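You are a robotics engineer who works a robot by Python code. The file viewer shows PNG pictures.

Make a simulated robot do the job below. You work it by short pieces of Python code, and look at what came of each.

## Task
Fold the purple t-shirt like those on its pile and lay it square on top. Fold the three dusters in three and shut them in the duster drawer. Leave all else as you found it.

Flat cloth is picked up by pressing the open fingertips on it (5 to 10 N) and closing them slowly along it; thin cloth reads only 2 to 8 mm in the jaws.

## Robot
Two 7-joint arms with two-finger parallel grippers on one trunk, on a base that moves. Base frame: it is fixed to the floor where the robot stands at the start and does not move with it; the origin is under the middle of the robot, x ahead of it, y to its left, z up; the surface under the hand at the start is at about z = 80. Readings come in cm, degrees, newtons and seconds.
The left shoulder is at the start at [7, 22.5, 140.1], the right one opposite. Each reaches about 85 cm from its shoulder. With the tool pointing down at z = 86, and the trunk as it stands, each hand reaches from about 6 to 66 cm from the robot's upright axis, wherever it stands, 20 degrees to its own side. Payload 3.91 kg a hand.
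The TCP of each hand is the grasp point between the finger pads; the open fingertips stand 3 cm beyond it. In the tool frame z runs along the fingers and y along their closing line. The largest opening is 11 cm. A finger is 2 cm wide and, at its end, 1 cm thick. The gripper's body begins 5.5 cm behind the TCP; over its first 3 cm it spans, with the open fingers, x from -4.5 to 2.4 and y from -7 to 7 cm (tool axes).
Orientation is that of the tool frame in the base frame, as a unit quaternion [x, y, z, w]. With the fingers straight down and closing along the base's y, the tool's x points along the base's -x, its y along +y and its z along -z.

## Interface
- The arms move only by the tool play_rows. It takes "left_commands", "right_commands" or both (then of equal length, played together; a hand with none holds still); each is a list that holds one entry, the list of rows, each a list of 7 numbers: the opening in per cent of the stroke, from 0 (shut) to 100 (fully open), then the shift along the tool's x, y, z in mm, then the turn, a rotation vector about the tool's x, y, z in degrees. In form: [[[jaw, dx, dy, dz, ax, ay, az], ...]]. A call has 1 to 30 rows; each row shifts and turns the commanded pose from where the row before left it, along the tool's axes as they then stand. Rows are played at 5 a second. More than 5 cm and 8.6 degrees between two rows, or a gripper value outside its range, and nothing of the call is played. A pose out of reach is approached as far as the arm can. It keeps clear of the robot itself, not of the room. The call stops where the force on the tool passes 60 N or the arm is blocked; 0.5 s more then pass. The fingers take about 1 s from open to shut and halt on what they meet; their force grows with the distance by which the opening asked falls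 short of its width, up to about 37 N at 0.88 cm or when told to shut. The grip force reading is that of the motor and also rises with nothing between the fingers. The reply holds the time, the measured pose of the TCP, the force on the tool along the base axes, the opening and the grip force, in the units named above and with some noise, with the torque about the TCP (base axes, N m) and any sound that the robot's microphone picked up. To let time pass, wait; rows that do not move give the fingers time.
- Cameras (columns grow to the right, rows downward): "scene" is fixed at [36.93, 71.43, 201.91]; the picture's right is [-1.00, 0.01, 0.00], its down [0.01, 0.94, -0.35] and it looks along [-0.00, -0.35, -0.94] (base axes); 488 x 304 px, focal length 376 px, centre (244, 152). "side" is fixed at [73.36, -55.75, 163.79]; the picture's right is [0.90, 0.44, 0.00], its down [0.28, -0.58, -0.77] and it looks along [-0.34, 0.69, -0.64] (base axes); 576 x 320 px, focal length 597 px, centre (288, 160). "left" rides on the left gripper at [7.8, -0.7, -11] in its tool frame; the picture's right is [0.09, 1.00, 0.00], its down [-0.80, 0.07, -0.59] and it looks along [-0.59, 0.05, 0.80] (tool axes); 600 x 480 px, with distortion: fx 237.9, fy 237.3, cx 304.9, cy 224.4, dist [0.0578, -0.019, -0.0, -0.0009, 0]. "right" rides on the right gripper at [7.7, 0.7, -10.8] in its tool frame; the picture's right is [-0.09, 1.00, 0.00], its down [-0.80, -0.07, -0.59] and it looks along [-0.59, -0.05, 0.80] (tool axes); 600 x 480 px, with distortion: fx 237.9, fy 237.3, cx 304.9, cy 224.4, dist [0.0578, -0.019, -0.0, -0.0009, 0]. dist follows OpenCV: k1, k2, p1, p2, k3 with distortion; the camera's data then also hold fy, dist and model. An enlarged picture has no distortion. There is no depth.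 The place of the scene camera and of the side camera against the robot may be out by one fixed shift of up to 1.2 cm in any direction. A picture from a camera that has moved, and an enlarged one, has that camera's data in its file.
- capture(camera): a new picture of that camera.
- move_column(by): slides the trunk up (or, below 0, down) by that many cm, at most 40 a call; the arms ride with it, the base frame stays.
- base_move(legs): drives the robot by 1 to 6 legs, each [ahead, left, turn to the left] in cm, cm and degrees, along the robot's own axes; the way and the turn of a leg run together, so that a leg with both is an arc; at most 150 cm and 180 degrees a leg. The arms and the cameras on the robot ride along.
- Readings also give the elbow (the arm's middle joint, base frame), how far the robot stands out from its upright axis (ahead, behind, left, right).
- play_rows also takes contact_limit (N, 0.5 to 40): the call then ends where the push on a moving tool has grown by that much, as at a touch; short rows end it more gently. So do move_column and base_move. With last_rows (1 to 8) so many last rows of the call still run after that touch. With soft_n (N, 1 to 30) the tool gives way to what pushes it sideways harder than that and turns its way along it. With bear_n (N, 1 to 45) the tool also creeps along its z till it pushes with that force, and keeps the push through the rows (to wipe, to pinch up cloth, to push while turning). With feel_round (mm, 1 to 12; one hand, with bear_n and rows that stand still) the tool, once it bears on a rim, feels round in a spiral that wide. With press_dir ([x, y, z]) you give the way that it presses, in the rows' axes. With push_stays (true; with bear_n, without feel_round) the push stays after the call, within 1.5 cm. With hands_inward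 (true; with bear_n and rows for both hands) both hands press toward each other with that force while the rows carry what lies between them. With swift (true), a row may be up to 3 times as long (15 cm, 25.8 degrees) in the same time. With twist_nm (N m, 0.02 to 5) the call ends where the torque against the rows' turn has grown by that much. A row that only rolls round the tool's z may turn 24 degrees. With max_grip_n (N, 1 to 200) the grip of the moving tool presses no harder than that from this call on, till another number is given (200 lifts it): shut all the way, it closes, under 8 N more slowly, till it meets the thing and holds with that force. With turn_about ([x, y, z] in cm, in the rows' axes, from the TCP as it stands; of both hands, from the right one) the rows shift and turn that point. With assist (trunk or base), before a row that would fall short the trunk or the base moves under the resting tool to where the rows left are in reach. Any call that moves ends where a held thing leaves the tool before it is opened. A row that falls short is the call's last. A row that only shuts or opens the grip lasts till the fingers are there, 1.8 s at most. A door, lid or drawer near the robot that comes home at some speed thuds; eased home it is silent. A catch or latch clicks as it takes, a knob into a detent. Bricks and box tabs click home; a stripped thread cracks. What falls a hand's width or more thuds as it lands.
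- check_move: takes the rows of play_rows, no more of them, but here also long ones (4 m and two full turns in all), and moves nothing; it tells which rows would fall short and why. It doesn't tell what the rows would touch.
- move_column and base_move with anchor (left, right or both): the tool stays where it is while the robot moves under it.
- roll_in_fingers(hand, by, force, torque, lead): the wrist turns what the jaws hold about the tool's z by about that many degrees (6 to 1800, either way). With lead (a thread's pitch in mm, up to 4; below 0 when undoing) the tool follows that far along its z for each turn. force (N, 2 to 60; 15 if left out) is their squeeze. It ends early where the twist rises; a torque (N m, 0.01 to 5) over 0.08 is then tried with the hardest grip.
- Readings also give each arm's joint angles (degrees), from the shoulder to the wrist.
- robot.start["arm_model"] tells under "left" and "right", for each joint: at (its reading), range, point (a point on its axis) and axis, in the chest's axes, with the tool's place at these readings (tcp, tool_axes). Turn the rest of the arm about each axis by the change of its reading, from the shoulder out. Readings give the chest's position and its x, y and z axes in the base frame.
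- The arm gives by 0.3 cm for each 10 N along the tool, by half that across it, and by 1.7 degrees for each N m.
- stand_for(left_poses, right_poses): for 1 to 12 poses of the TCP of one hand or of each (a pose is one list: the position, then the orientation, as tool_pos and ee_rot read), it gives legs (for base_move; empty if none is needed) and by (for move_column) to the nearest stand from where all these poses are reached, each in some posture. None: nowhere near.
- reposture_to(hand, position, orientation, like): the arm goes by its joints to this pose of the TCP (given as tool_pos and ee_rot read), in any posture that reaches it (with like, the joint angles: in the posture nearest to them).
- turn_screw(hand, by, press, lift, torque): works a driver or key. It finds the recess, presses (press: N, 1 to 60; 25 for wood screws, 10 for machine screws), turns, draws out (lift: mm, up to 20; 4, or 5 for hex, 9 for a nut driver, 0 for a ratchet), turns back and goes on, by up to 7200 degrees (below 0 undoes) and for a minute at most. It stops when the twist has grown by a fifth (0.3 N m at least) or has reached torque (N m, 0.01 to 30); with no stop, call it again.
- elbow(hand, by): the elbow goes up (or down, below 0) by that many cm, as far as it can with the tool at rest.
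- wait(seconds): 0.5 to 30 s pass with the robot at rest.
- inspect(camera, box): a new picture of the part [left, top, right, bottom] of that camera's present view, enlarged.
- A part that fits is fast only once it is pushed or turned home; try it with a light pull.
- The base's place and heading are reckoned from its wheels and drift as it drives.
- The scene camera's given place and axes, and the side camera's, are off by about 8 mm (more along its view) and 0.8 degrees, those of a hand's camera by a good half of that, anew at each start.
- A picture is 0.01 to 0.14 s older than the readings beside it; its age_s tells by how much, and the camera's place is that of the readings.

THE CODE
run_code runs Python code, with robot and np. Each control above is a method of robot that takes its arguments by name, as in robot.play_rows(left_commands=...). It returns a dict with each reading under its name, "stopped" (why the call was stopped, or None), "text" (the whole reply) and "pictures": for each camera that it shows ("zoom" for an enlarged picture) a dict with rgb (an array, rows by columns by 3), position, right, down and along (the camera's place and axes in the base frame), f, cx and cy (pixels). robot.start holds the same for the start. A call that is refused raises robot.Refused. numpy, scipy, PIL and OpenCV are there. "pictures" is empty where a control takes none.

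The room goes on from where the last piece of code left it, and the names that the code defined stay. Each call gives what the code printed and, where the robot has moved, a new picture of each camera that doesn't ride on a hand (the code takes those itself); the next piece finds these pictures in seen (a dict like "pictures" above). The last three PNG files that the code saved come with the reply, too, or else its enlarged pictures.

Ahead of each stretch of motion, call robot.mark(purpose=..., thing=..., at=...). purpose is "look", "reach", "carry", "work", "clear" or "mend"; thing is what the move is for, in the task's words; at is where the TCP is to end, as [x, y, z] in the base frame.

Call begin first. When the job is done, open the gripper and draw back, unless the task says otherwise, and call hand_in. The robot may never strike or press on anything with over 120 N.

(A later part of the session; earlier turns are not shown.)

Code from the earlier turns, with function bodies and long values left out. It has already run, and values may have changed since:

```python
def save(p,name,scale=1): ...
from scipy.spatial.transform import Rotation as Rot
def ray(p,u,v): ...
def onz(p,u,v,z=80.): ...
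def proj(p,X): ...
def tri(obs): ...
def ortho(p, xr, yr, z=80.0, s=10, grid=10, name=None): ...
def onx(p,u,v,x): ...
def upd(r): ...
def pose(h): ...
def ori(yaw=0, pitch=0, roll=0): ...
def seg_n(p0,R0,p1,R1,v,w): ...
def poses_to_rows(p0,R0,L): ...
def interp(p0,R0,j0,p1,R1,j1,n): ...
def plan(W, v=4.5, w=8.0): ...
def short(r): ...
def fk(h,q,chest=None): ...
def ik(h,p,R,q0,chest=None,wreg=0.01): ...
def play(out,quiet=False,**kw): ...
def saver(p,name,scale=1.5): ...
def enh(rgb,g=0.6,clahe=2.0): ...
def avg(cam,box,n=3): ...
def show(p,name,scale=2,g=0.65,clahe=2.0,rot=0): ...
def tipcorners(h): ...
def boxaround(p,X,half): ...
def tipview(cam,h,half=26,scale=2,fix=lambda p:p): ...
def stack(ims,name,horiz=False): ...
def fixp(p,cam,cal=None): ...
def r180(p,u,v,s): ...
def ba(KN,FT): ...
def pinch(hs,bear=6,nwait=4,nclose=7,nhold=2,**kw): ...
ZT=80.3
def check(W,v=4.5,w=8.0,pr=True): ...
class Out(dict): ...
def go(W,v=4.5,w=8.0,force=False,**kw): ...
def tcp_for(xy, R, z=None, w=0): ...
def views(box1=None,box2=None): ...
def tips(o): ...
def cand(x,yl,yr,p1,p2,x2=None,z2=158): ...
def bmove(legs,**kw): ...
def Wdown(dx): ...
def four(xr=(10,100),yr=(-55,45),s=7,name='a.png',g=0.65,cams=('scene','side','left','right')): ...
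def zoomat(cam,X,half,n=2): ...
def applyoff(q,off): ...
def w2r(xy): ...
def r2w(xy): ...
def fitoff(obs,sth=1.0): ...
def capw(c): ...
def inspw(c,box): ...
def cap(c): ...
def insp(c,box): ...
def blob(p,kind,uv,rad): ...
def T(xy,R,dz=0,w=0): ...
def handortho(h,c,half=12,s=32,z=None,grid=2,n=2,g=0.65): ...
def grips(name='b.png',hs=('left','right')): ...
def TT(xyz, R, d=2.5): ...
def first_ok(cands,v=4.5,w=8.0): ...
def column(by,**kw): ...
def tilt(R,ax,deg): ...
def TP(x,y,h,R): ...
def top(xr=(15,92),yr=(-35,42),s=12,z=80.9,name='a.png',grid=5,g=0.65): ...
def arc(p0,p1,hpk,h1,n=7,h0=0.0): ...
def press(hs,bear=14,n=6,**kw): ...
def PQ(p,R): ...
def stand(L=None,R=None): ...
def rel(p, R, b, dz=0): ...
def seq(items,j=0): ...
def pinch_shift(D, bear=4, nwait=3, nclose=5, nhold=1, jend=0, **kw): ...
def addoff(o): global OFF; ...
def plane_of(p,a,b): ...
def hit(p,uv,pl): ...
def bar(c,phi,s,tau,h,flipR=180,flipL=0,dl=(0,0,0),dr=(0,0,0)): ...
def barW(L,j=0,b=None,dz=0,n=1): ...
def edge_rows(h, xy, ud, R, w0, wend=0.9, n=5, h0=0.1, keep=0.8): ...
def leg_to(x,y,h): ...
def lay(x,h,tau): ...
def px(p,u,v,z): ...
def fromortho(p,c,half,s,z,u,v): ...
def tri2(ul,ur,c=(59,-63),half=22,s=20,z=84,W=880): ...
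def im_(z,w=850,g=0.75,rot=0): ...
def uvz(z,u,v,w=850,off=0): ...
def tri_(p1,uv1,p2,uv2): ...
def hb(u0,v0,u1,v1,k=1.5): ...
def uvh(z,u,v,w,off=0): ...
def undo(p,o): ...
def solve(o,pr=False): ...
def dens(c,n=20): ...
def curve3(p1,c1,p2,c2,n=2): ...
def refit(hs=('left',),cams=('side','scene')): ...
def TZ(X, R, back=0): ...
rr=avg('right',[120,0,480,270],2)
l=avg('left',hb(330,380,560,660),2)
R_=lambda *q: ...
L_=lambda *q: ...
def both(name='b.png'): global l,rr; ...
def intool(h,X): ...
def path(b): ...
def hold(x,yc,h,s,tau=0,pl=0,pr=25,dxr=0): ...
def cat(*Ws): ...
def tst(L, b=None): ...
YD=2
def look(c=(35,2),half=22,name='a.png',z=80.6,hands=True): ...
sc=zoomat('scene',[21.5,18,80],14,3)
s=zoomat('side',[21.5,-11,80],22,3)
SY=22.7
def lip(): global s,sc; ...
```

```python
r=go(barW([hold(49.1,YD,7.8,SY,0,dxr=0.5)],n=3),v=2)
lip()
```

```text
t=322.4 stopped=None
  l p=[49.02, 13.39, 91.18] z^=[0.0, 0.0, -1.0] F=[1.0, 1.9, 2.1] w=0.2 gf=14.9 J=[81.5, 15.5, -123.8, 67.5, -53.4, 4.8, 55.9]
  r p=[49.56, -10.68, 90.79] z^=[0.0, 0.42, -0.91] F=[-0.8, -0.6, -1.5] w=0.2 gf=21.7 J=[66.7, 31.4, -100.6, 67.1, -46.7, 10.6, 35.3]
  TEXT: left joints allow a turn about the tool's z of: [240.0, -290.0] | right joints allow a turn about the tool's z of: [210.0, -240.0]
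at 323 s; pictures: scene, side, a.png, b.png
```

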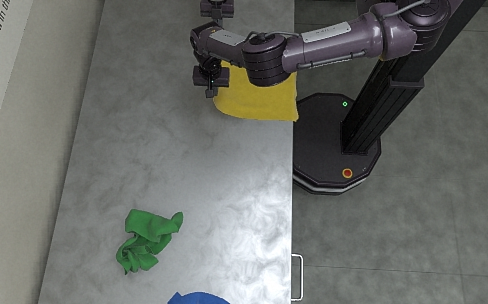

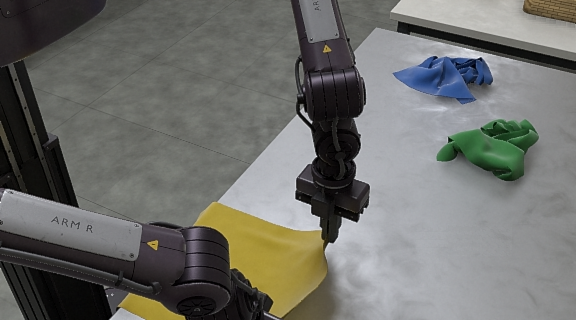

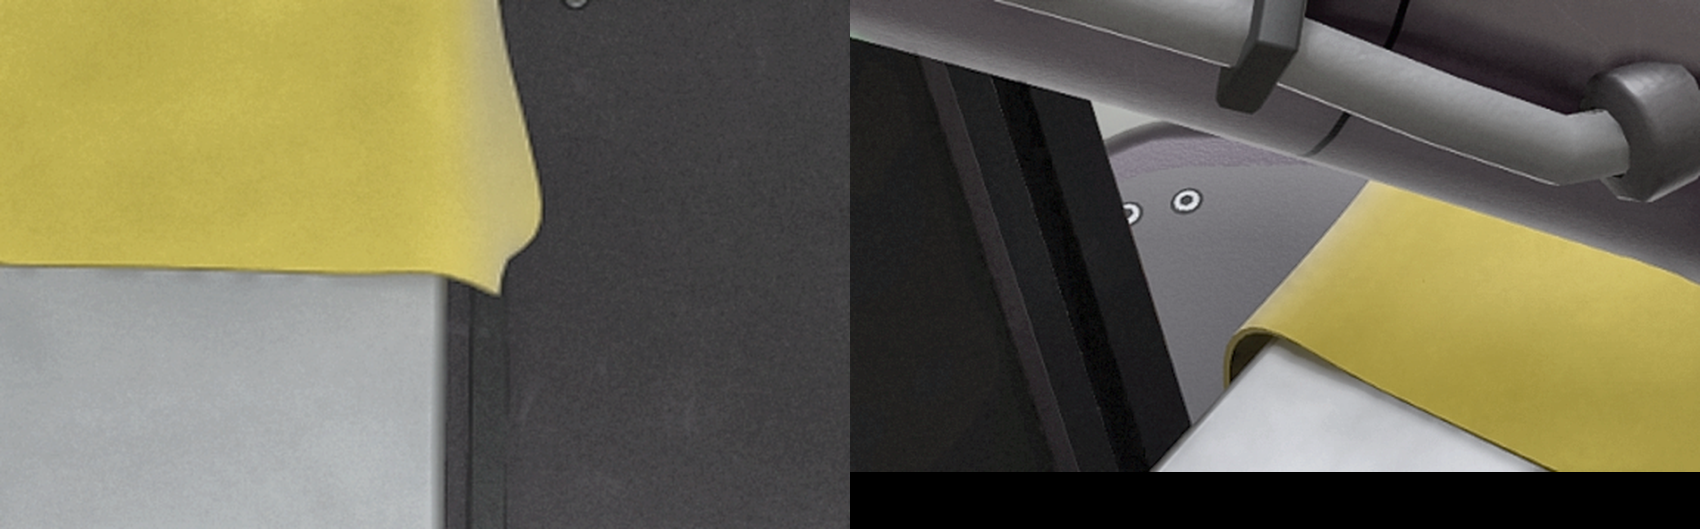

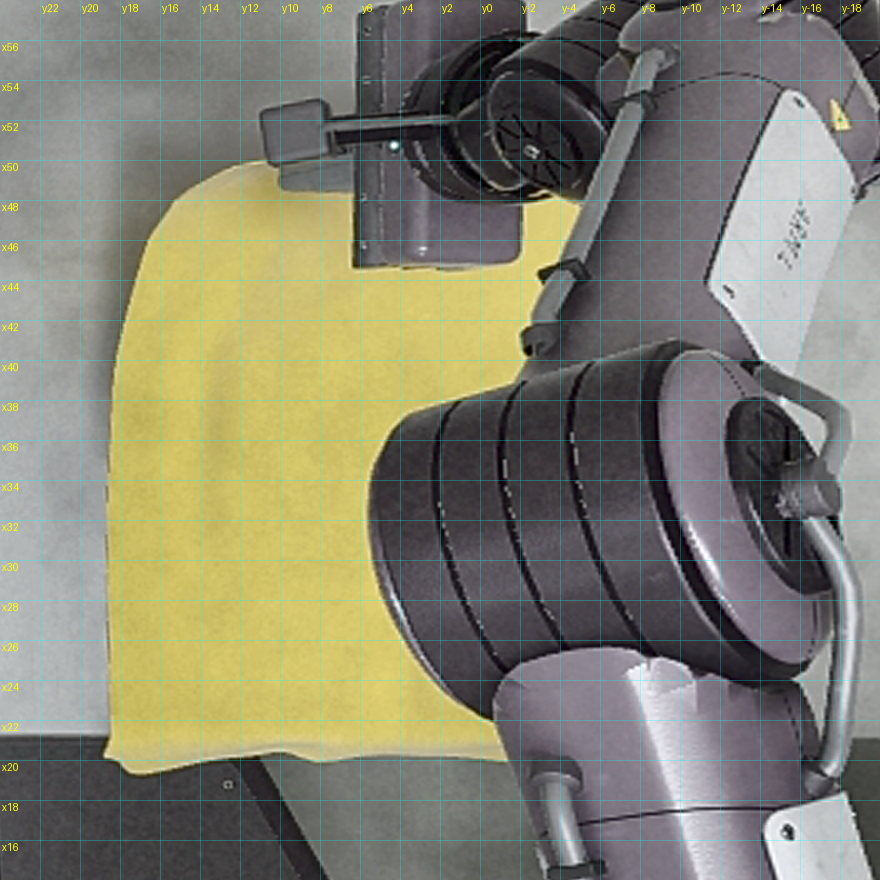

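```python
def lowest(p,R):
    P=[[x,y,z] for x in(-4.5,2.4) for y in(-7,7) for z in(-5.5,-8.5)]+[[x,y,z] for x in(6,10.5) for y in(-2.5,3) for z in(-9.5,-13)]
    return float((p+R.apply(P))[:,2].min()-ZT)
L=[hold(43.5,YD,8.3,SY,12,dxr=0),hold(38.8,YD,6.4,SY,27,dxr=-0.3),hold(35.8,YD,3.6,SY,36,dxr=-0.5),hold(34.3,YD,1.8,SY,40,dxr=-0.6)]
print([(round(lowest(*a),1),round(lowest(*b),1)) for a,b in L])
robot.mark(purpose='work',thing='yellow duster',at=L[-1][0][0].round(1).tolist())
r=go(barW(L),v=2,w=6)
look((35,2),20)
```

```text
[(15.2, 13.4), (10.8, 9.2), (6.4, 4.9), (3.8, 2.4)]
t=326.4 stopped=None
  l p=[32.43, 13.19, 84.29] z^=[0.64, -0.0, -0.77] F=[1.0, 1.3, 1.4] w=0.2 gf=15.2 J=[62.5, 26.3, -143.2, 100.2, 14.9, -65.5, 32.5]
  r p=[32.0, -10.57, 84.23] z^=[0.58, 0.42, -0.69] F=[-0.4, 0.2, -2.2] w=0.2 gf=21.9 J=[39.3, 48.1, -117.3, 98.0, 29.6, -23.9, -4.4]
  TEXT: left joints allow a turn about the tool's z of: [220.0, -270.0] | right joints allow a turn about the tool's z of: [250.0, -180.0]
at 326 s; pictures: scene, side, a.png, b.png
```

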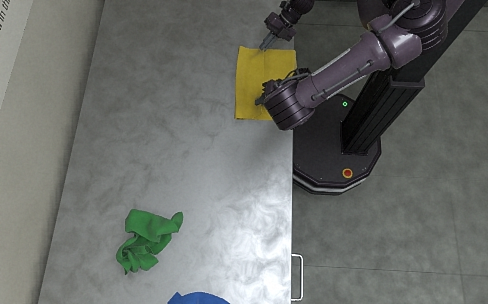

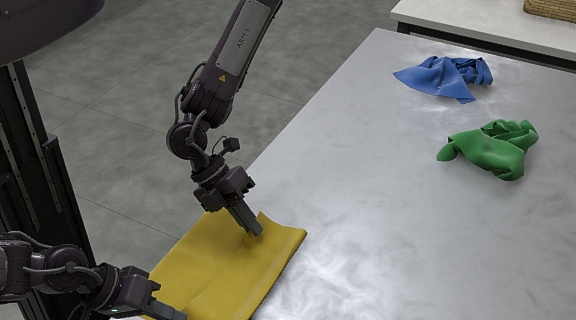

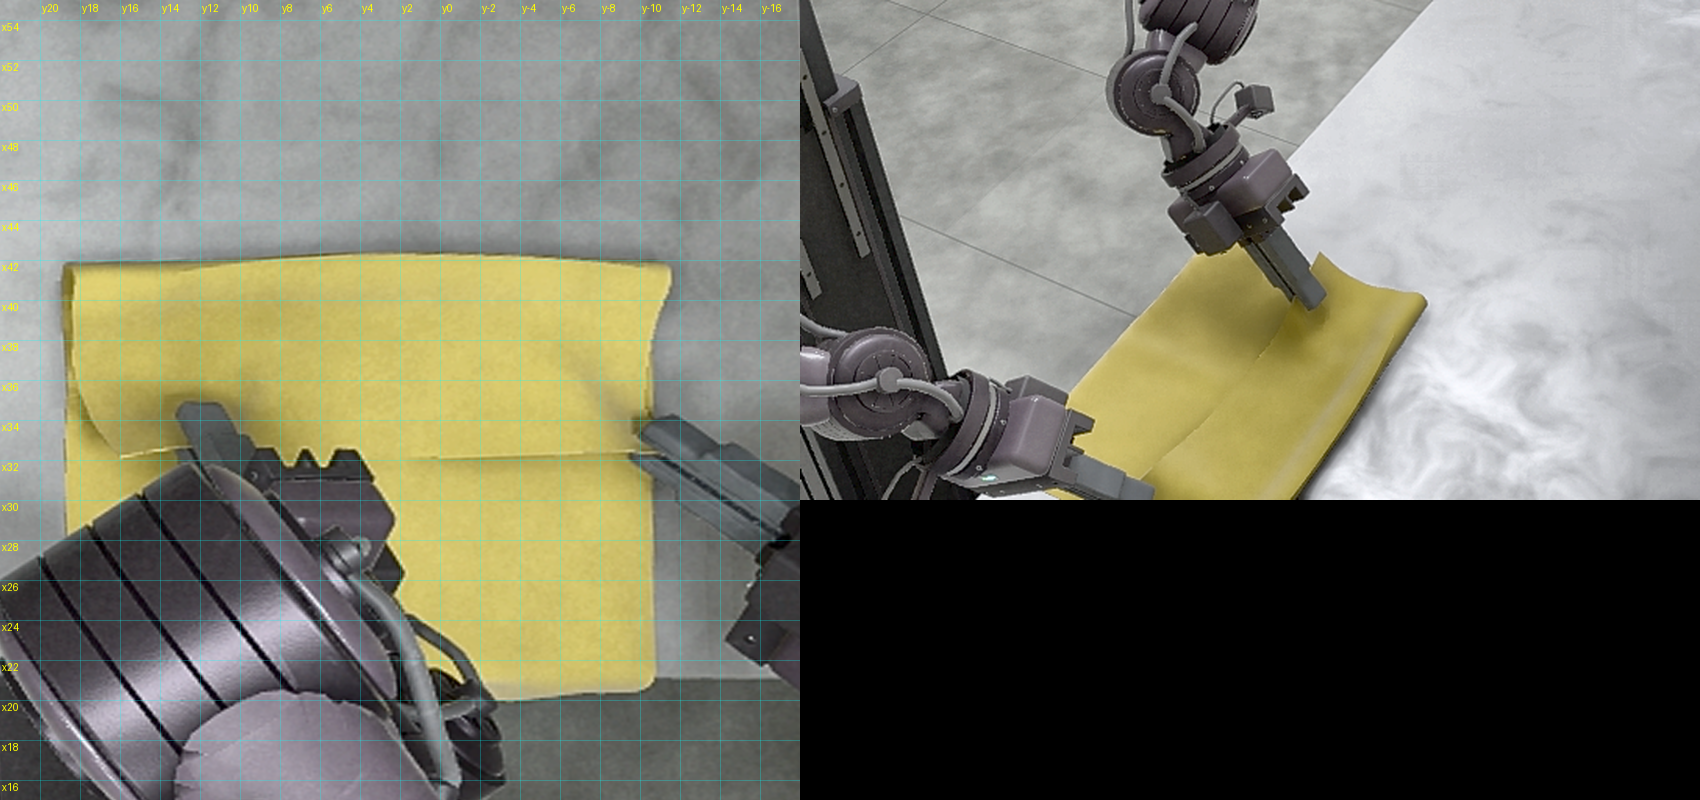

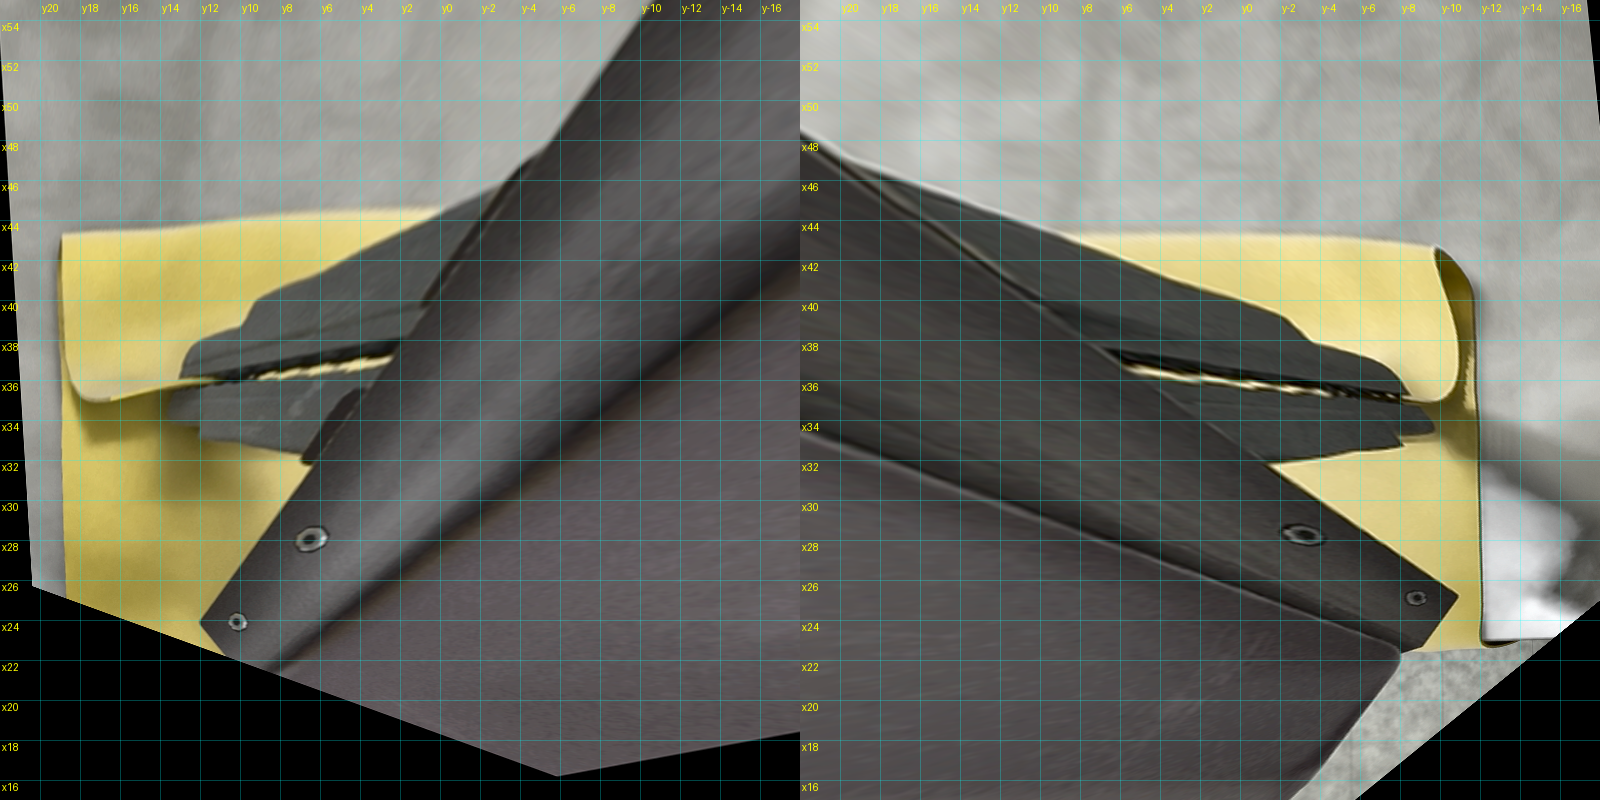

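```python
i1,zA,TA=tipview('scene','right',12,1); i2,zB,TB=tipview('scene','left',12,1); i3,zC,TC=tipview('side','left',22,1)
stack([i1,i2,i3],'a.png',True)
print(TA.round(2),TB.round(2))
```

```text
scene right [[[255.0, 174.0], [238.0, 134.0], [263.0, 148.0], [280.0, 187.0]], [[250.0, 171.0], [233.0, 131.0], [208.0, 117.0], [224.0, 157.0]]]
scene left [[[242.0, 119.0], [240.0, 183.0], [212.0, 172.0], [215.0, 107.0]], [[248.0, 121.0], [245.0, 186.0], [272.0, 197.0], [275.0, 133.0]]]
side left [[[270.0, 184.0], [310.0, 135.0], [335.0, 128.0], [296.0, 178.0]], [[265.0, 186.0], [305.0, 136.0], [280.0, 143.0], [241.0, 193.0]]]
[[[ 33.4   -8.39  82.41]
  [ 33.94 -10.2   81.76]
  [ 33.17 -10.2   81.11]
  [ 32.63  -8.39  81.77]]

 [[ 33.55  -8.39  82.54]
  [ 34.09 -10.2   81.88]
  [ 34.86 -10.21  82.53]
  [ 34.32  -8.4   83.18]]] [[[34.44 12.18 82.06]
  [34.44 14.18 82.05]
  [35.2  14.18 82.69]
  [35.2  12.18 82.71]]

 [[34.28 12.18 81.93]
  [34.28 14.18 81.92]
  [33.52 14.17 81.28]
  [33.52 12.17 81.29]]]
at 326 s; pictures: a.png
```

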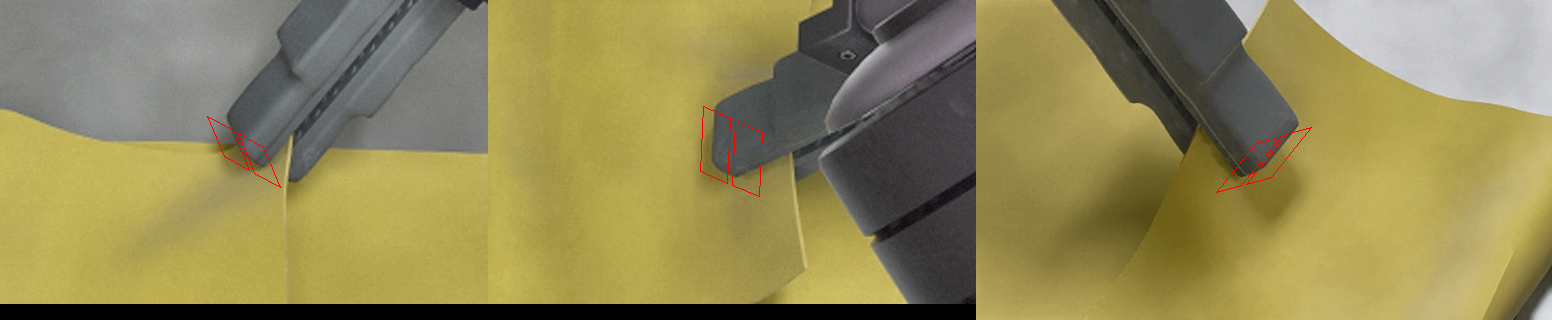

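```python
addoff(np.array([0.3,0.1,0]))
def h2(x,h,tau,yl=15.6,yr=-7.4,yaw=0,dxr=0,dhr=0):
    Rl=Rot.from_euler('z',-yaw,degrees=True)*tilt(ori(-90),[0,-1,0],tau); Rr_=Rot.from_euler('z',yaw,degrees=True)*tilt(ori(90),[0,-1,0],tau)
    return (TP(x,yl,h,Rl),Rl),(TP(x+dxr,yr,h+dhr,Rr_),Rr_)
def p2(T0,b=None,yaw=0):
    L=[h2(30,6,42),h2(21,7,52),h2(16.5,1.5,T0,yaw=yaw),h2(21,-0.3,T0,yaw=yaw),h2(22,4,T0-15,yaw=yaw),h2(27,8,30),h2(33,8.5,0),h2(38,5.5,-25),h2(40.5,3,-35)]
    return barW([l+((b,) if b else ()) for l in L])
for T0 in (60,70,80):
    for b in (None,(-3.76,1.15,0.4,-10),(-12,1.15,0.4,-10),(-16,1.15,0.4,-15)):
        print(T0,b,end=' '); check(p2(T0,b),v=4.5,w=8)
```

```text
OFF [0.09 1.04 2.51]
60 None CHECK: right hand would fall short: row 9, 25 (row 9: the arm would meet the robot's body; short by 3.8 cm and 4.0 degrees; another posture of the arm reaches the last pose; with assist the robot looks for a place from which the rows are in reach)
60 (-3.76, 1.15, 0.4, -10) CHECK: left hand would fall short: row 21, 22, 23, 24, 25 (row 21: joint 6 at its end (1 is at the shoulder); short by 1.6 cm and 6.0 degrees; another posture of the arm reaches the last pose; with assist the robot looks for a place from which the rows are in reach)
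right hand would fall short: row 8, 9, 13, 14, 15, 16, 17, 18, 19, 20, 21, 22, 23, 24, 25 (row 8: the arm would meet the robot's body; short by 1.9 cm and 2.0 degrees; another posture of the arm reaches the last pose; with assist the robot looks for a place from which the rows are in reach)
60 (-12, 1.15, 0.4, -10) CHECK: left hand would fall short: row 21, 22, 23, 24, 25 (row 21: joint 6 at its end (1 is at the shoulder); short by 0.7 cm and 3.0 degrees; another posture of the arm reaches the last pose; with assist the robot looks for a place from which the rows are in reach)
right hand would fall short: row 19, 23 (row 19: the arm would meet the robot's body; short by 1.8 cm and 7.0 degrees; another posture of the arm reaches the last pose; with assist the robot looks for a place from which the rows are in reach)
60 (-16, 1.15, 0.4, -15) CHECK: left hand would fall short: row 24, 25, 26 (row 24: joint 3 at its end (1 is at the shoulder); short by 0.3 cm and 1.0 degrees; the last pose is in reach with the trunk moved by -5.0 cm; with assist the robot looks for a place from which the rows are in reach)
right hand would fall short: row 21, 22, 23, 24, 25, 26 (row 21: joint 6 at its end (1 is at the shoulder); short by 1.6 cm and 6.0 degrees; the last pose is in reach with the trunk moved by -5.0 cm; with assist the robot looks for a place from which the rows are in reach)
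70 None CHECK: right hand would fall short: row 9, 10, 25, 26, 27, 28 (row 9: the arm would meet the robot's body; short by 2.6 cm and 6.0 degrees; another posture of the arm reaches the last pose; with assist the robot looks for a place from which the rows are in reach)
70 (-3.76, 1.15, 0.4, -10) CHECK: left hand would fall short: row 24, 25, 26, 27, 28 (row 24: joint 6 at its end (1 is at the shoulder); short by 1.7 cm and 6.0 degrees; another posture of the arm reaches the last pose; with assist the robot looks for a place from which the rows are in reach)
right hand would fall short: row 8, 9, 10, 15, 16, 17, 18, 19, 20, 21, 22, 23, 24, 25, 26, 27, 28 (row 8: the arm would meet the robot's body; short by 1.3 cm and 3.0 degrees; another posture of the arm reaches the last pose; with assist the robot looks for a place from which the rows are in reach)
70 (-12, 1.15, 0.4, -10) CHECK: left hand would fall short: row 24, 25, 26, 27, 28 (row 24: joint 6 at its end (1 is at the shoulder); short by 0.7 cm and 3.0 degrees; another posture of the arm reaches the last pose; with assist the robot looks for a place from which the rows are in reach)
right hand would fall short: row 19, 20, 21, 22, 23, 24, 25, 26, 27, 28 (row 19: the arm would meet the robot's body; short by 1.8 cm and 7.0 degrees; another posture of the arm reaches the last pose; with assist the robot looks for a place from which the rows are in reach)
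70 (-16, 1.15, 0.4, -15) CHECK: left hand would fall short: row 23, 24, 25, 26, 27, 28, 29 (row 23: joint 6 at its end (1 is at the shoulder); short by 0.5 cm and 2.0 degrees; the last pose is in reach with the trunk moved by -5.0 cm; with assist the robot looks for a place from which the rows are in reach)
right hand would fall short: row 23, 25, 26, 27, 28, 29 (row 23: the arm would meet the robot's body; short by 1.8 cm and 7.0 degrees; the last pose is in reach with the trunk moved by -5.0 cm; with assist the robot looks for a place from which the rows are in reach)
80 None CHECK: left hand would fall short: row 11, 30 (row 11: the arm would meet the robot's body; short by 1.8 cm and 6.0 degrees; another posture of the arm reaches the last pose; with assist the robot looks for a place from which the rows are in reach)
right hand would fall short: row 9, 10, 11, 25, 26, 27, 28, 29, 30 (row 9: the arm would meet the robot's body; short by 1.9 cm and 6.0 degrees; another posture of the arm reaches the last pose; with assist the robot looks for a place from which the rows are in reach)
80 (-3.76, 1.15, 0.4, -10) CHECK: left hand would fall short: row 21, 27, 28, 29, 30 (row 21: the arm would meet the robot's body; short by 1.9 cm and 7.0 degrees; another posture of the arm reaches the last pose; with assist the robot looks for a place from which the rows are in reach)
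right hand would fall short: row 8, 9, 10, 11, 17, 18, 19, 20, 21, 22, 23, 24, 25, 26, 27, 28, 29, 30 (row 8: the arm would meet the robot's body; short by 1.1 cm and 4.0 degrees; another posture of the arm reaches the last pose; with assist the robot looks for a place from which the rows are in reach)
80 (-12, 1.15, 0.4, -10) CHECK: left hand would fall short: row 26, 27, 28, 29, 30 (row 26: joint 6 at its end (1 is at the shoulder); short by 0.7 cm and 3.0 degrees; another posture of the arm reaches the last pose; with assist the robot looks for a place from which the rows are in reach)
right hand would fall short: row 21, 22, 23, 24, 25, 26, 27, 28, 29, 30 (row 21: the arm would meet the robot's body; short by 1.8 cm and 7.0 degrees; another posture of the arm reaches the last pose; with assist the robot looks for a place from which the rows are in reach)
80 (-16, 1.15, 0.4, -15) CHECK: left hand would fall short: row 24, 25, 26, 27, 28, 29, 30 (row 24: joint 6 at its end (1 is at the shoulder); short by 0.6 cm and 2.0 degrees; the last pose is in reach with the trunk moved by -5.0 cm; with assist the robot looks for a place from which the rows are in reach)
right hand would fall short: row 20, 21, 22, 23, 24, 25, 26, 27, 28, 29, 30 (row 20: the arm would meet the robot's body; short by 1.1 cm and 5.0 degrees; the last pose is in reach with the trunk moved by -5.0 cm; with assist the robot looks for a place from which the rows are in reach)
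at 326 s; pictures: scene, side
```

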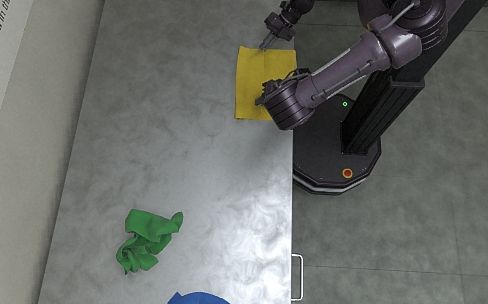

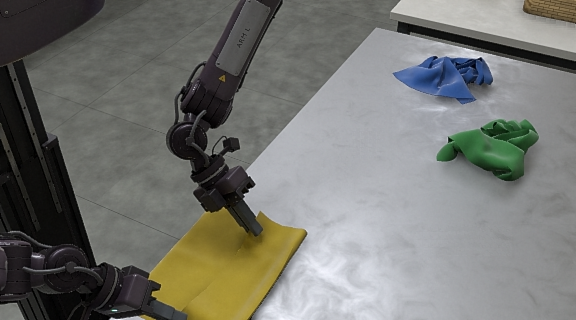

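```python
def h2(x,h,tau,p=0,yl=15.6,yr=-7.4,dxr=0,dhr=0):
    Rl=tilt(ori(-90,p),[0,-1,0],tau); Rr_=tilt(ori(90,p),[0,-1,0],tau)
    return (TP(x,yl,h,Rl),Rl),(TP(x+dxr,yr,h+dhr,Rr_),Rr_)
def p2(T0,pg,pe,te,b=None,xb=17.5):
    pm=(pg+pe)/2
    L=[h2(29,6,44,15),h2(20.5,5,T0-6,pg),h2(xb,0.6,T0,pg),h2(21,-0.2,T0,pg),h2(23,5,T0-17,pg),h2(28,8.3,25,pm),h2(33,8.5,0,pm),h2(38,5.5,te*0.7,pe),h2(40.5,3,te,pe)]
    return barW([l+((b,) if b else ()) for l in L])
import itertools
for b in (None,(-9,1.15,0.4,0),(-13,1.15,0.4,-5)):
  for T0 in (60,70):
    ok=[(pg,pe,te) for pg in(0,12,24) for pe in(0,15,30) for te in(-20,-32) if check(p2(T0,pg,pe,te,b),v=4.9,w=8.5,pr=False)]
    print(b,T0,ok)
```

```text
None 60 [(12, 15, -20), (12, 15, -32), (12, 30, -20), (12, 30, -32), (24, 0, -20), (24, 15, -20), (24, 15, -32), (24, 30, -20), (24, 30, -32)]
None 70 [(12, 15, -20), (12, 30, -20), (12, 30, -32), (24, 0, -20), (24, 15, -20), (24, 15, -32), (24, 30, -20), (24, 30, -32)]
(-9, 1.15, 0.4, 0) 60 [(0, 0, -20), (0, 30, -20), (12, 0, -20), (12, 15, -20), (12, 30, -20), (24, 15, -20), (24, 30, -20)]
(-9, 1.15, 0.4, 0) 70 [(12, 0, -20), (12, 15, -20), (12, 30, -20), (24, 0, -20), (24, 15, -20), (24, 30, -20)]
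(-13, 1.15, 0.4, -5) 60 [(0, 0, -20), (0, 30, -20), (12, 15, -20), (12, 30, -20), (24, 15, -20), (24, 30, -20)]
(-13, 1.15, 0.4, -5) 70 [(0, 0, -20), (0, 30, -20), (12, 15, -20), (12, 30, -20), (24, 15, -20), (24, 30, -20)]
at 326 s; pictures: scene, side
```

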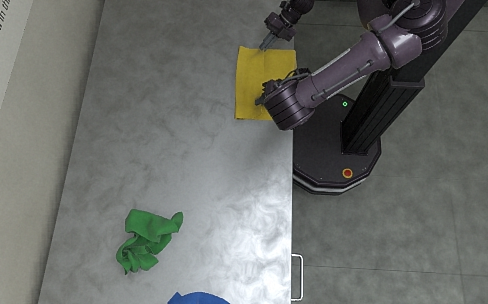

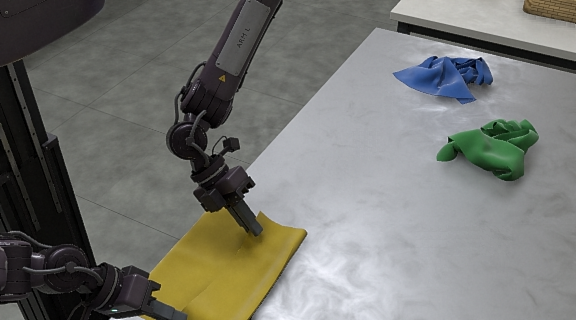

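```python
PG=18
A=barW([hold(34.2,YD,1.9,SY,40,dxr=-0.6)],j=20,n=2); B=barW([hold(31.3,YD,4.2,SY,42,5,25,dxr=-0.6)],j=26)
C=barW([h2(20.5,5.2,63,PG),h2(17.6,0.4,70,PG)],j=42)
W=cat(A,B,C)
print(check(cat(W,barW([h2(21,-0.2,70,PG),h2(23,5,53,PG),h2(28,8.3,25,PG),h2(33,8.5,0,PG),h2(38,5.5,-20,PG),h2(40.5,3,-30,PG)]))))
robot.mark(purpose='reach',thing='yellow duster',at=h2(21,-0.2,70,PG)[0][0].round(1).tolist())
r=go(W,v=3.5)
def both2(name='b.png',box=[150,60,460,270]):
    global rr,l
    l=avg('left',box,2); rr=avg('right',box,2)
    stack([im_(l,850,0.6,180),im_(rr,850,0.6,180)],name,True)
both2(); top((14,50),(YD-20,YD+20),s=22,z=80.6,name='a.png',grid=2)
```

```text
CHECK: right hand would fall short: row 26 (row 26: the arm can't take that pose from this posture; short by 0.8 cm and 2.0 degrees; another posture of the arm reaches the last pose; with assist the robot looks for a place from which the rows are in reach)
False
t=329.6 stopped=None
  l p=[14.96, 16.48, 81.67] z^=[0.9, -0.3, -0.32] F=[1.4, 0.4, 1.7] w=4.6 gf=0.1 J=[-4.5, 31.8, -107.7, 65.4, 83.8, -0.5, -30.8]
  r p=[14.94, -8.25, 81.59] z^=[0.9, 0.31, -0.32] F=[0.7, 0.3, 1.3] w=4.6 gf=0.1 J=[-9.0, 24.9, -99.4, 64.7, 79.3, 2.9, -38.0]
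  TEXT: left joints allow a turn about the tool's z of: [140.0, -290.0] | right joints allow a turn about the tool's z of: [290.0, -130.0]
at 330 s; pictures: scene, side, b.png, a.png
```

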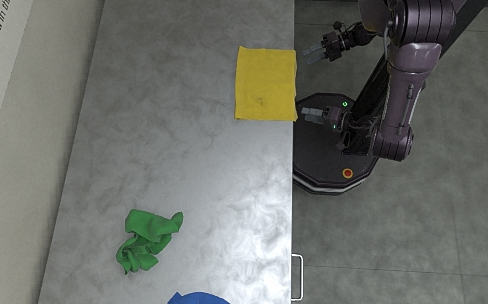

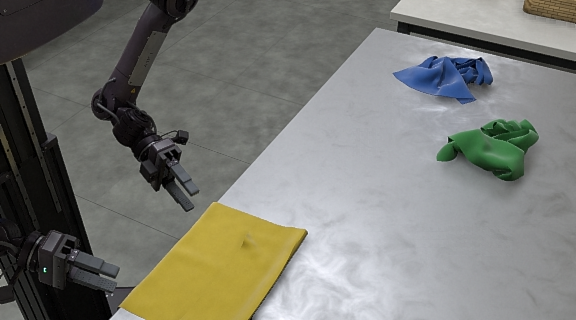

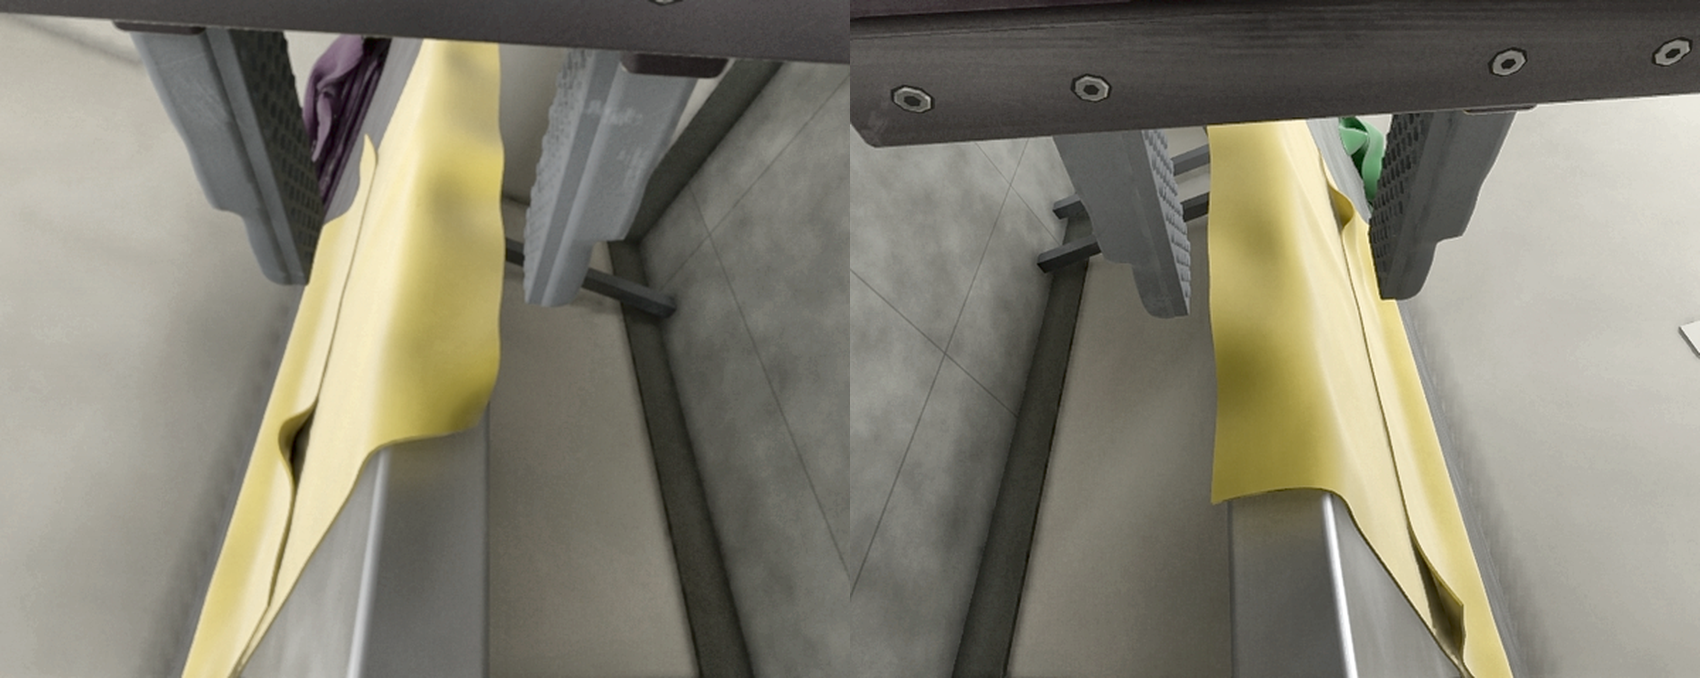

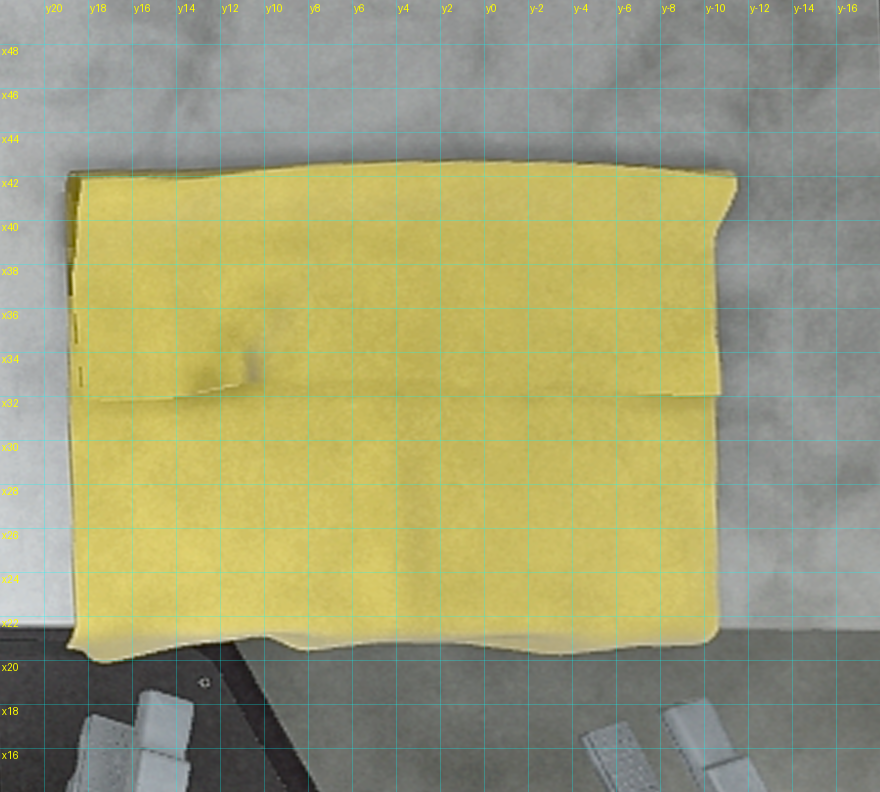

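```python
L_=lambda *q:uvh(l,*q,850); R_=lambda *q:uvh(rr,*q,850,850)
def ony(p,u,v,y):
    o,d=ray(p,u,v); return o+d*(y-o[1])/d[1]
print('table top edge L',onz(l,*L_(372,560),80.3).round(2),onx(l,*L_(372,560),21.5).round(2),'bottom',onx(l,*L_(488,560),21.5).round(2))
print('table top edge R',onx(rr,*R_(1335,580),21.5).round(2),'bottom',onx(rr,*R_(1230,580),21.5).round(2))
print('L side',np.round([ony(l,*L_(*q),18.6) for q in[(330,530),(370,455),(400,440),(440,434),(478,428)]],2).tolist())
print('R side',np.round([ony(rr,*R_(*q),-10.7) for q in[(1400,585),(1345,502),(1310,488),(1260,492),(1212,503)]],2).tolist())
for x in (20.0,20.6):
    print(x,'L low',np.round([onx(l,*L_(*q),x) for q in[(497,380),(498,300),(503,230)]],1).tolist(),'R low',np.round([onx(rr,*R_(*q),x) for q in[(1212,503),(1217,400),(1212,300)]],1).tolist())
```

```text
table top edge L [19.72 21.49 80.3 ] [21.5  20.68 79.84] bottom [21.5  20.06 77.19]
table top edge R [ 21.5  -12.85  79.58] bottom [ 21.5  -12.3   77.23]
L side [[25.05, 18.6, 80.15], [21.18, 18.6, 80.3], [20.29, 18.6, 79.88], [19.66, 18.6, 79.16], [19.07, 18.6, 78.51]]
R side [[27.83, -10.7, 79.8], [22.68, -10.7, 79.8], [21.65, -10.7, 79.26], [21.22, -10.7, 78.16], [21.1, -10.7, 76.99]]
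20.0 L low [[20.0, 16.4, 77.6], [20.0, 13.6, 77.5], [20.0, 10.4, 77.3]] R low [[20.0, -11.4, 77.5], [20.0, -8.8, 77.6], [20.0, -5.3, 77.5]]
20.6 L low [[20.6, 15.9, 77.3], [20.6, 13.0, 77.3], [20.6, 9.6, 77.0]] R low [[20.6, -11.0, 77.2], [20.6, -8.3, 77.4], [20.6, -4.7, 77.2]]
at 330 s; pictures: none, as the robot has not moved
```

```python
def lowpad(x,z,tau,w,p=18,yl=15.9,yr=-6.0,dxr=0,dzr=0):
    n=np.array([np.cos(np.radians(tau)),0,np.sin(np.radians(tau))])*w/2
    a,b=h2(x+n[0],z+n[2]-ZT,tau,p,yl,yr,dxr,dzr); return {'left':[a+(w/11*100,1)],'right':[b+(w/11*100,1)]}
for T0,p_ in [(80,18),(80,24),(76,18),(72,18)]:
    W=cat(lowpad(18,76.8,T0,5.4,p_),lowpad(20.9,76.8,T0,5.4,p_),lowpad(20.9,78,T0,5.2,p_),lowpad(19.6,80,T0,4,p_),lowpad(20.8,80.7,T0-8,3,p_),barW([h2(23,5,53,p_,15.9,-6),h2(28,8.3,25,p_,15.9,-6),h2(33,8.5,0,p_,15.9,-6),h2(38,5.5,-20,p_,15.9,-6),h2(40.5,3,-30,p_,15.9,-6)]))
    print(T0,p_,end=' '); check(W)
```

```text
80 18 CHECK: right hand would fall short: row 22 (row 22: the arm can't take that pose from this posture; short by 0.9 cm and 2.0 degrees; another posture of the arm reaches the last pose; with assist the robot looks for a place from which the rows are in reach)
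80 24 CHECK: every row is in reach
76 18 CHECK: every row is in reach
72 18 CHECK: every row is in reach
at 330 s; pictures: scene, side
```

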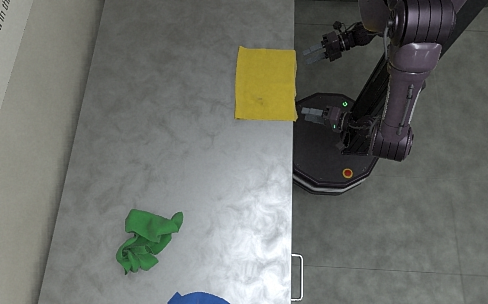

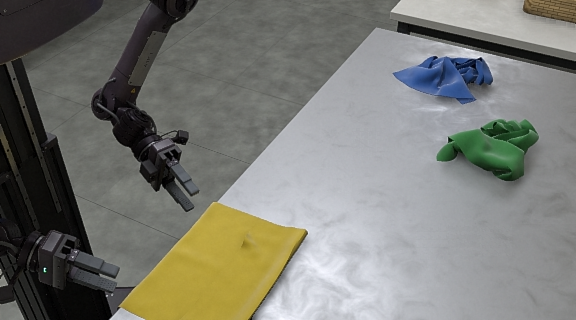

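```python
T0=80
robot.mark(purpose='reach',thing='yellow duster',at=lowpad(20.9,77.4,T0,5.4,20)['left'][0][0].round(1).tolist())
r=go(cat(lowpad(18,76.7,T0,5.6,20),lowpad(20.9,76.7,T0,5.6,20),lowpad(20.9,77.5,T0,5.6,20)),v=1.5)
both2('a.png',[170,80,440,250])
```

```text
t=331.1 stopped=None
  l p=[18.69, 16.96, 80.59] z^=[0.92, -0.34, -0.17] F=[2.2, 0.2, -9.6] w=5.72 gf=4.4 J=[-13.7, 25.4, -80.8, 53.1, 75.2, 24.8, -30.7]
  r p=[18.64, -7.0, 80.73] z^=[0.93, 0.34, -0.17] F=[2.4, -1.5, -0.7] w=5.59 gf=0.1 J=[-14.2, 16.1, -80.0, 51.2, 73.3, 24.5, -38.5]
  TEXT: left joints allow a turn about the tool's z of: [140.0, -310.0] | right joints allow a turn about the tool's z of: [300.0, -140.0]
at 331 s; pictures: scene, side, a.png
```

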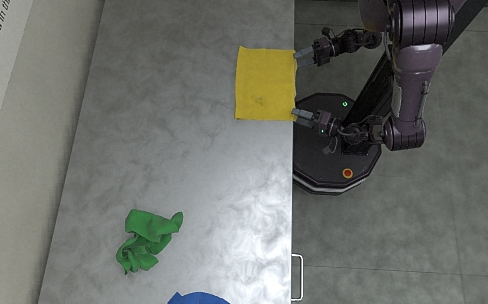

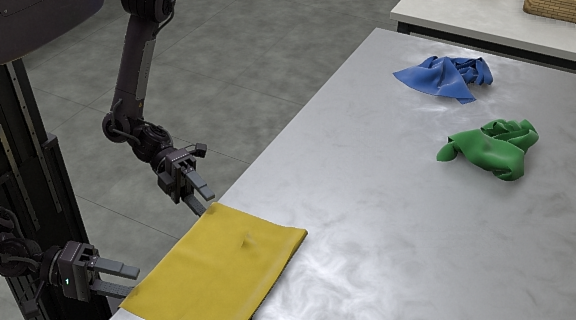

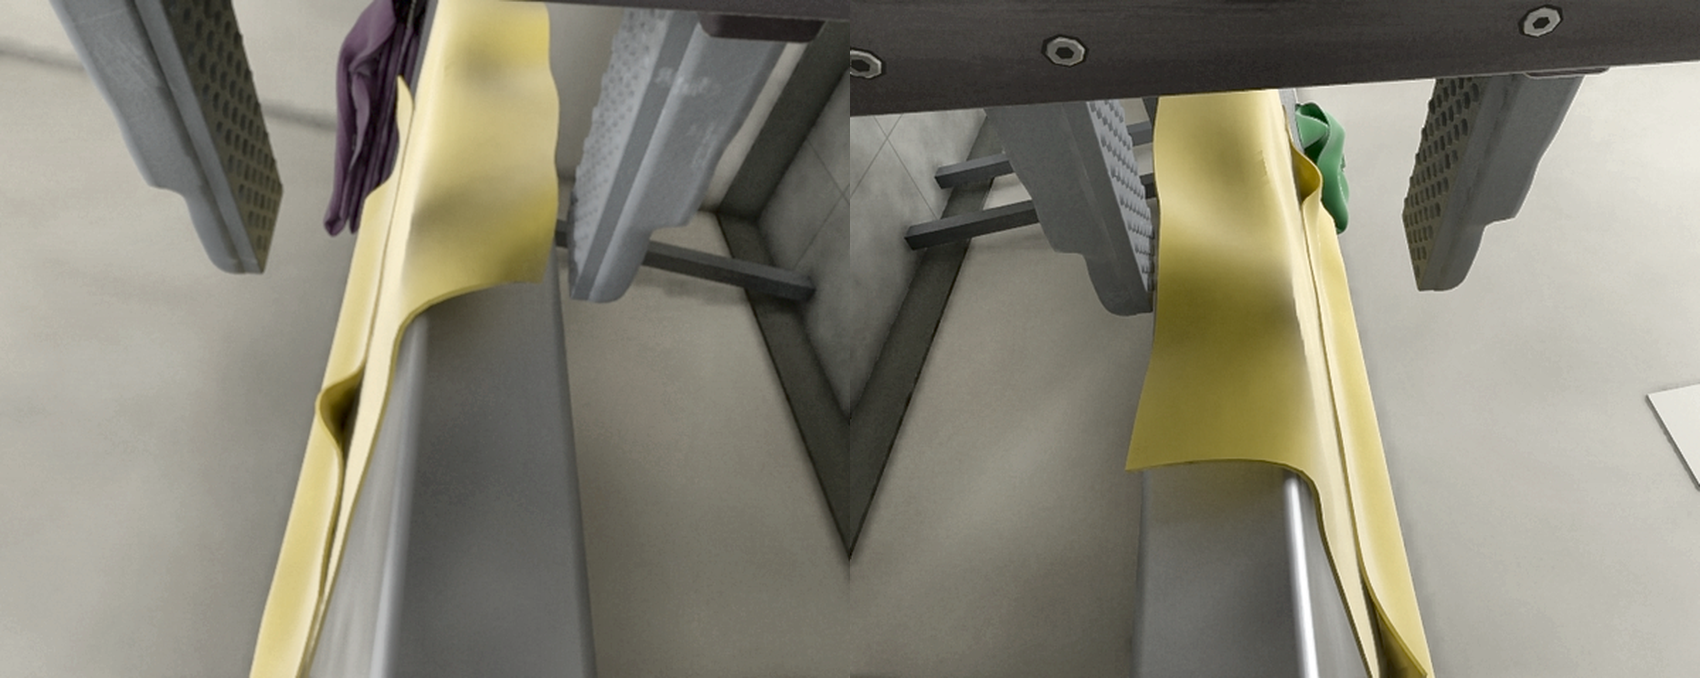

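```python
W=cat(lowpad(20.3,77.4,T0,5.6,20,dxr=0.4,dzr=0.3),lowpad(20.15,78.3,T0,5.4,20,dxr=0.3,dzr=0.1),lowpad(19.7,79.3,T0,5,20,dxr=0.2),lowpad(19.3,80.3,T0,4.4,20,dxr=0.1),lowpad(19.3,81.0,T0-3,4,20,dxr=0.1))
for h in W: W[h]=[w[:3]+(2,) for w in W[h]]
r=go(W,v=1.5)
both2('a.png',[170,80,440,250])
```

```text
t=334.1 stopped=None
  l p=[16.87, 16.94, 83.81] z^=[0.92, -0.34, -0.21] F=[0.5, 1.1, -0.4] w=3.96 gf=0.2 J=[-21.1, 33.8, -74.0, 71.7, 67.8, 25.7, -41.9]
  r p=[17.05, -6.98, 83.64] z^=[0.92, 0.34, -0.21] F=[0.7, -0.3, 1.3] w=3.98 gf=0.1 J=[-19.0, 24.5, -77.4, 69.3, 67.4, 22.4, -49.1]
  TEXT: left joints allow a turn about the tool's z of: [140.0, -290.0] | right joints allow a turn about the tool's z of: [290.0, -130.0]
at 334 s; pictures: scene, side, a.png
```

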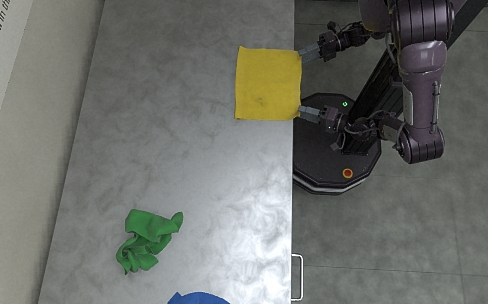

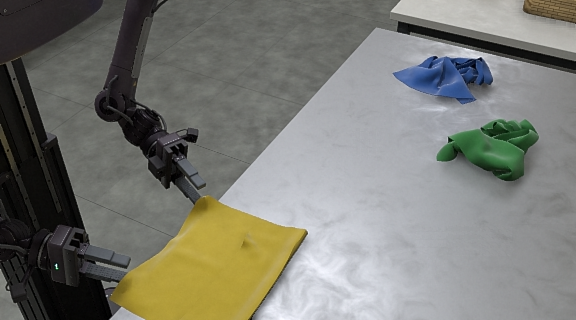

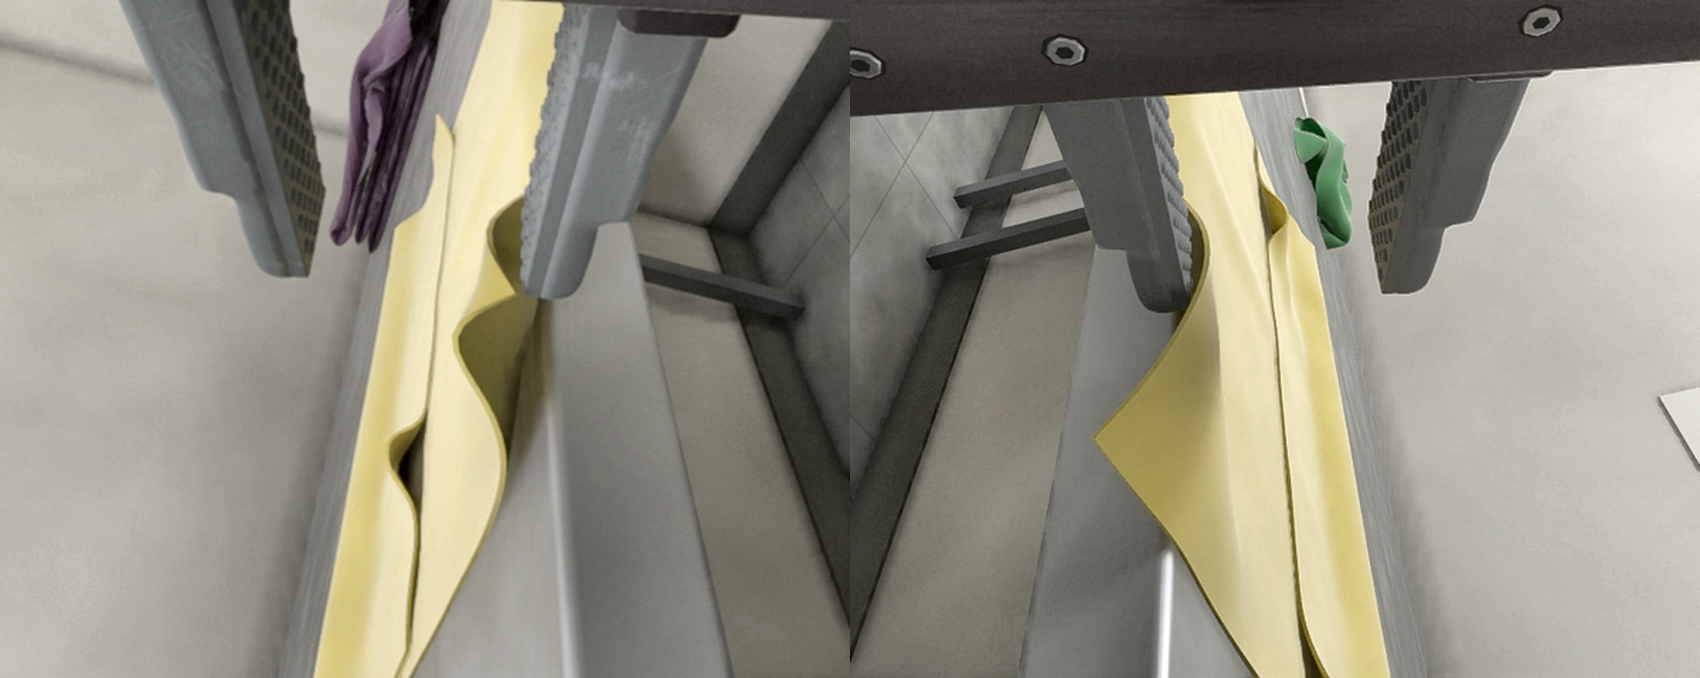

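```python
sc=zoomat('scene',[19,16,81],14,3); s=zoomat('scene',[19,-6,81],14,3)
stack([im_(sc,850,0.7),im_(s,850,0.7)],'a.png',True)
top((12,48),(YD-18,YD+22),s=22,z=81.3,name='b.png',grid=2)
```

```text
at 334 s; pictures: a.png, b.png
```

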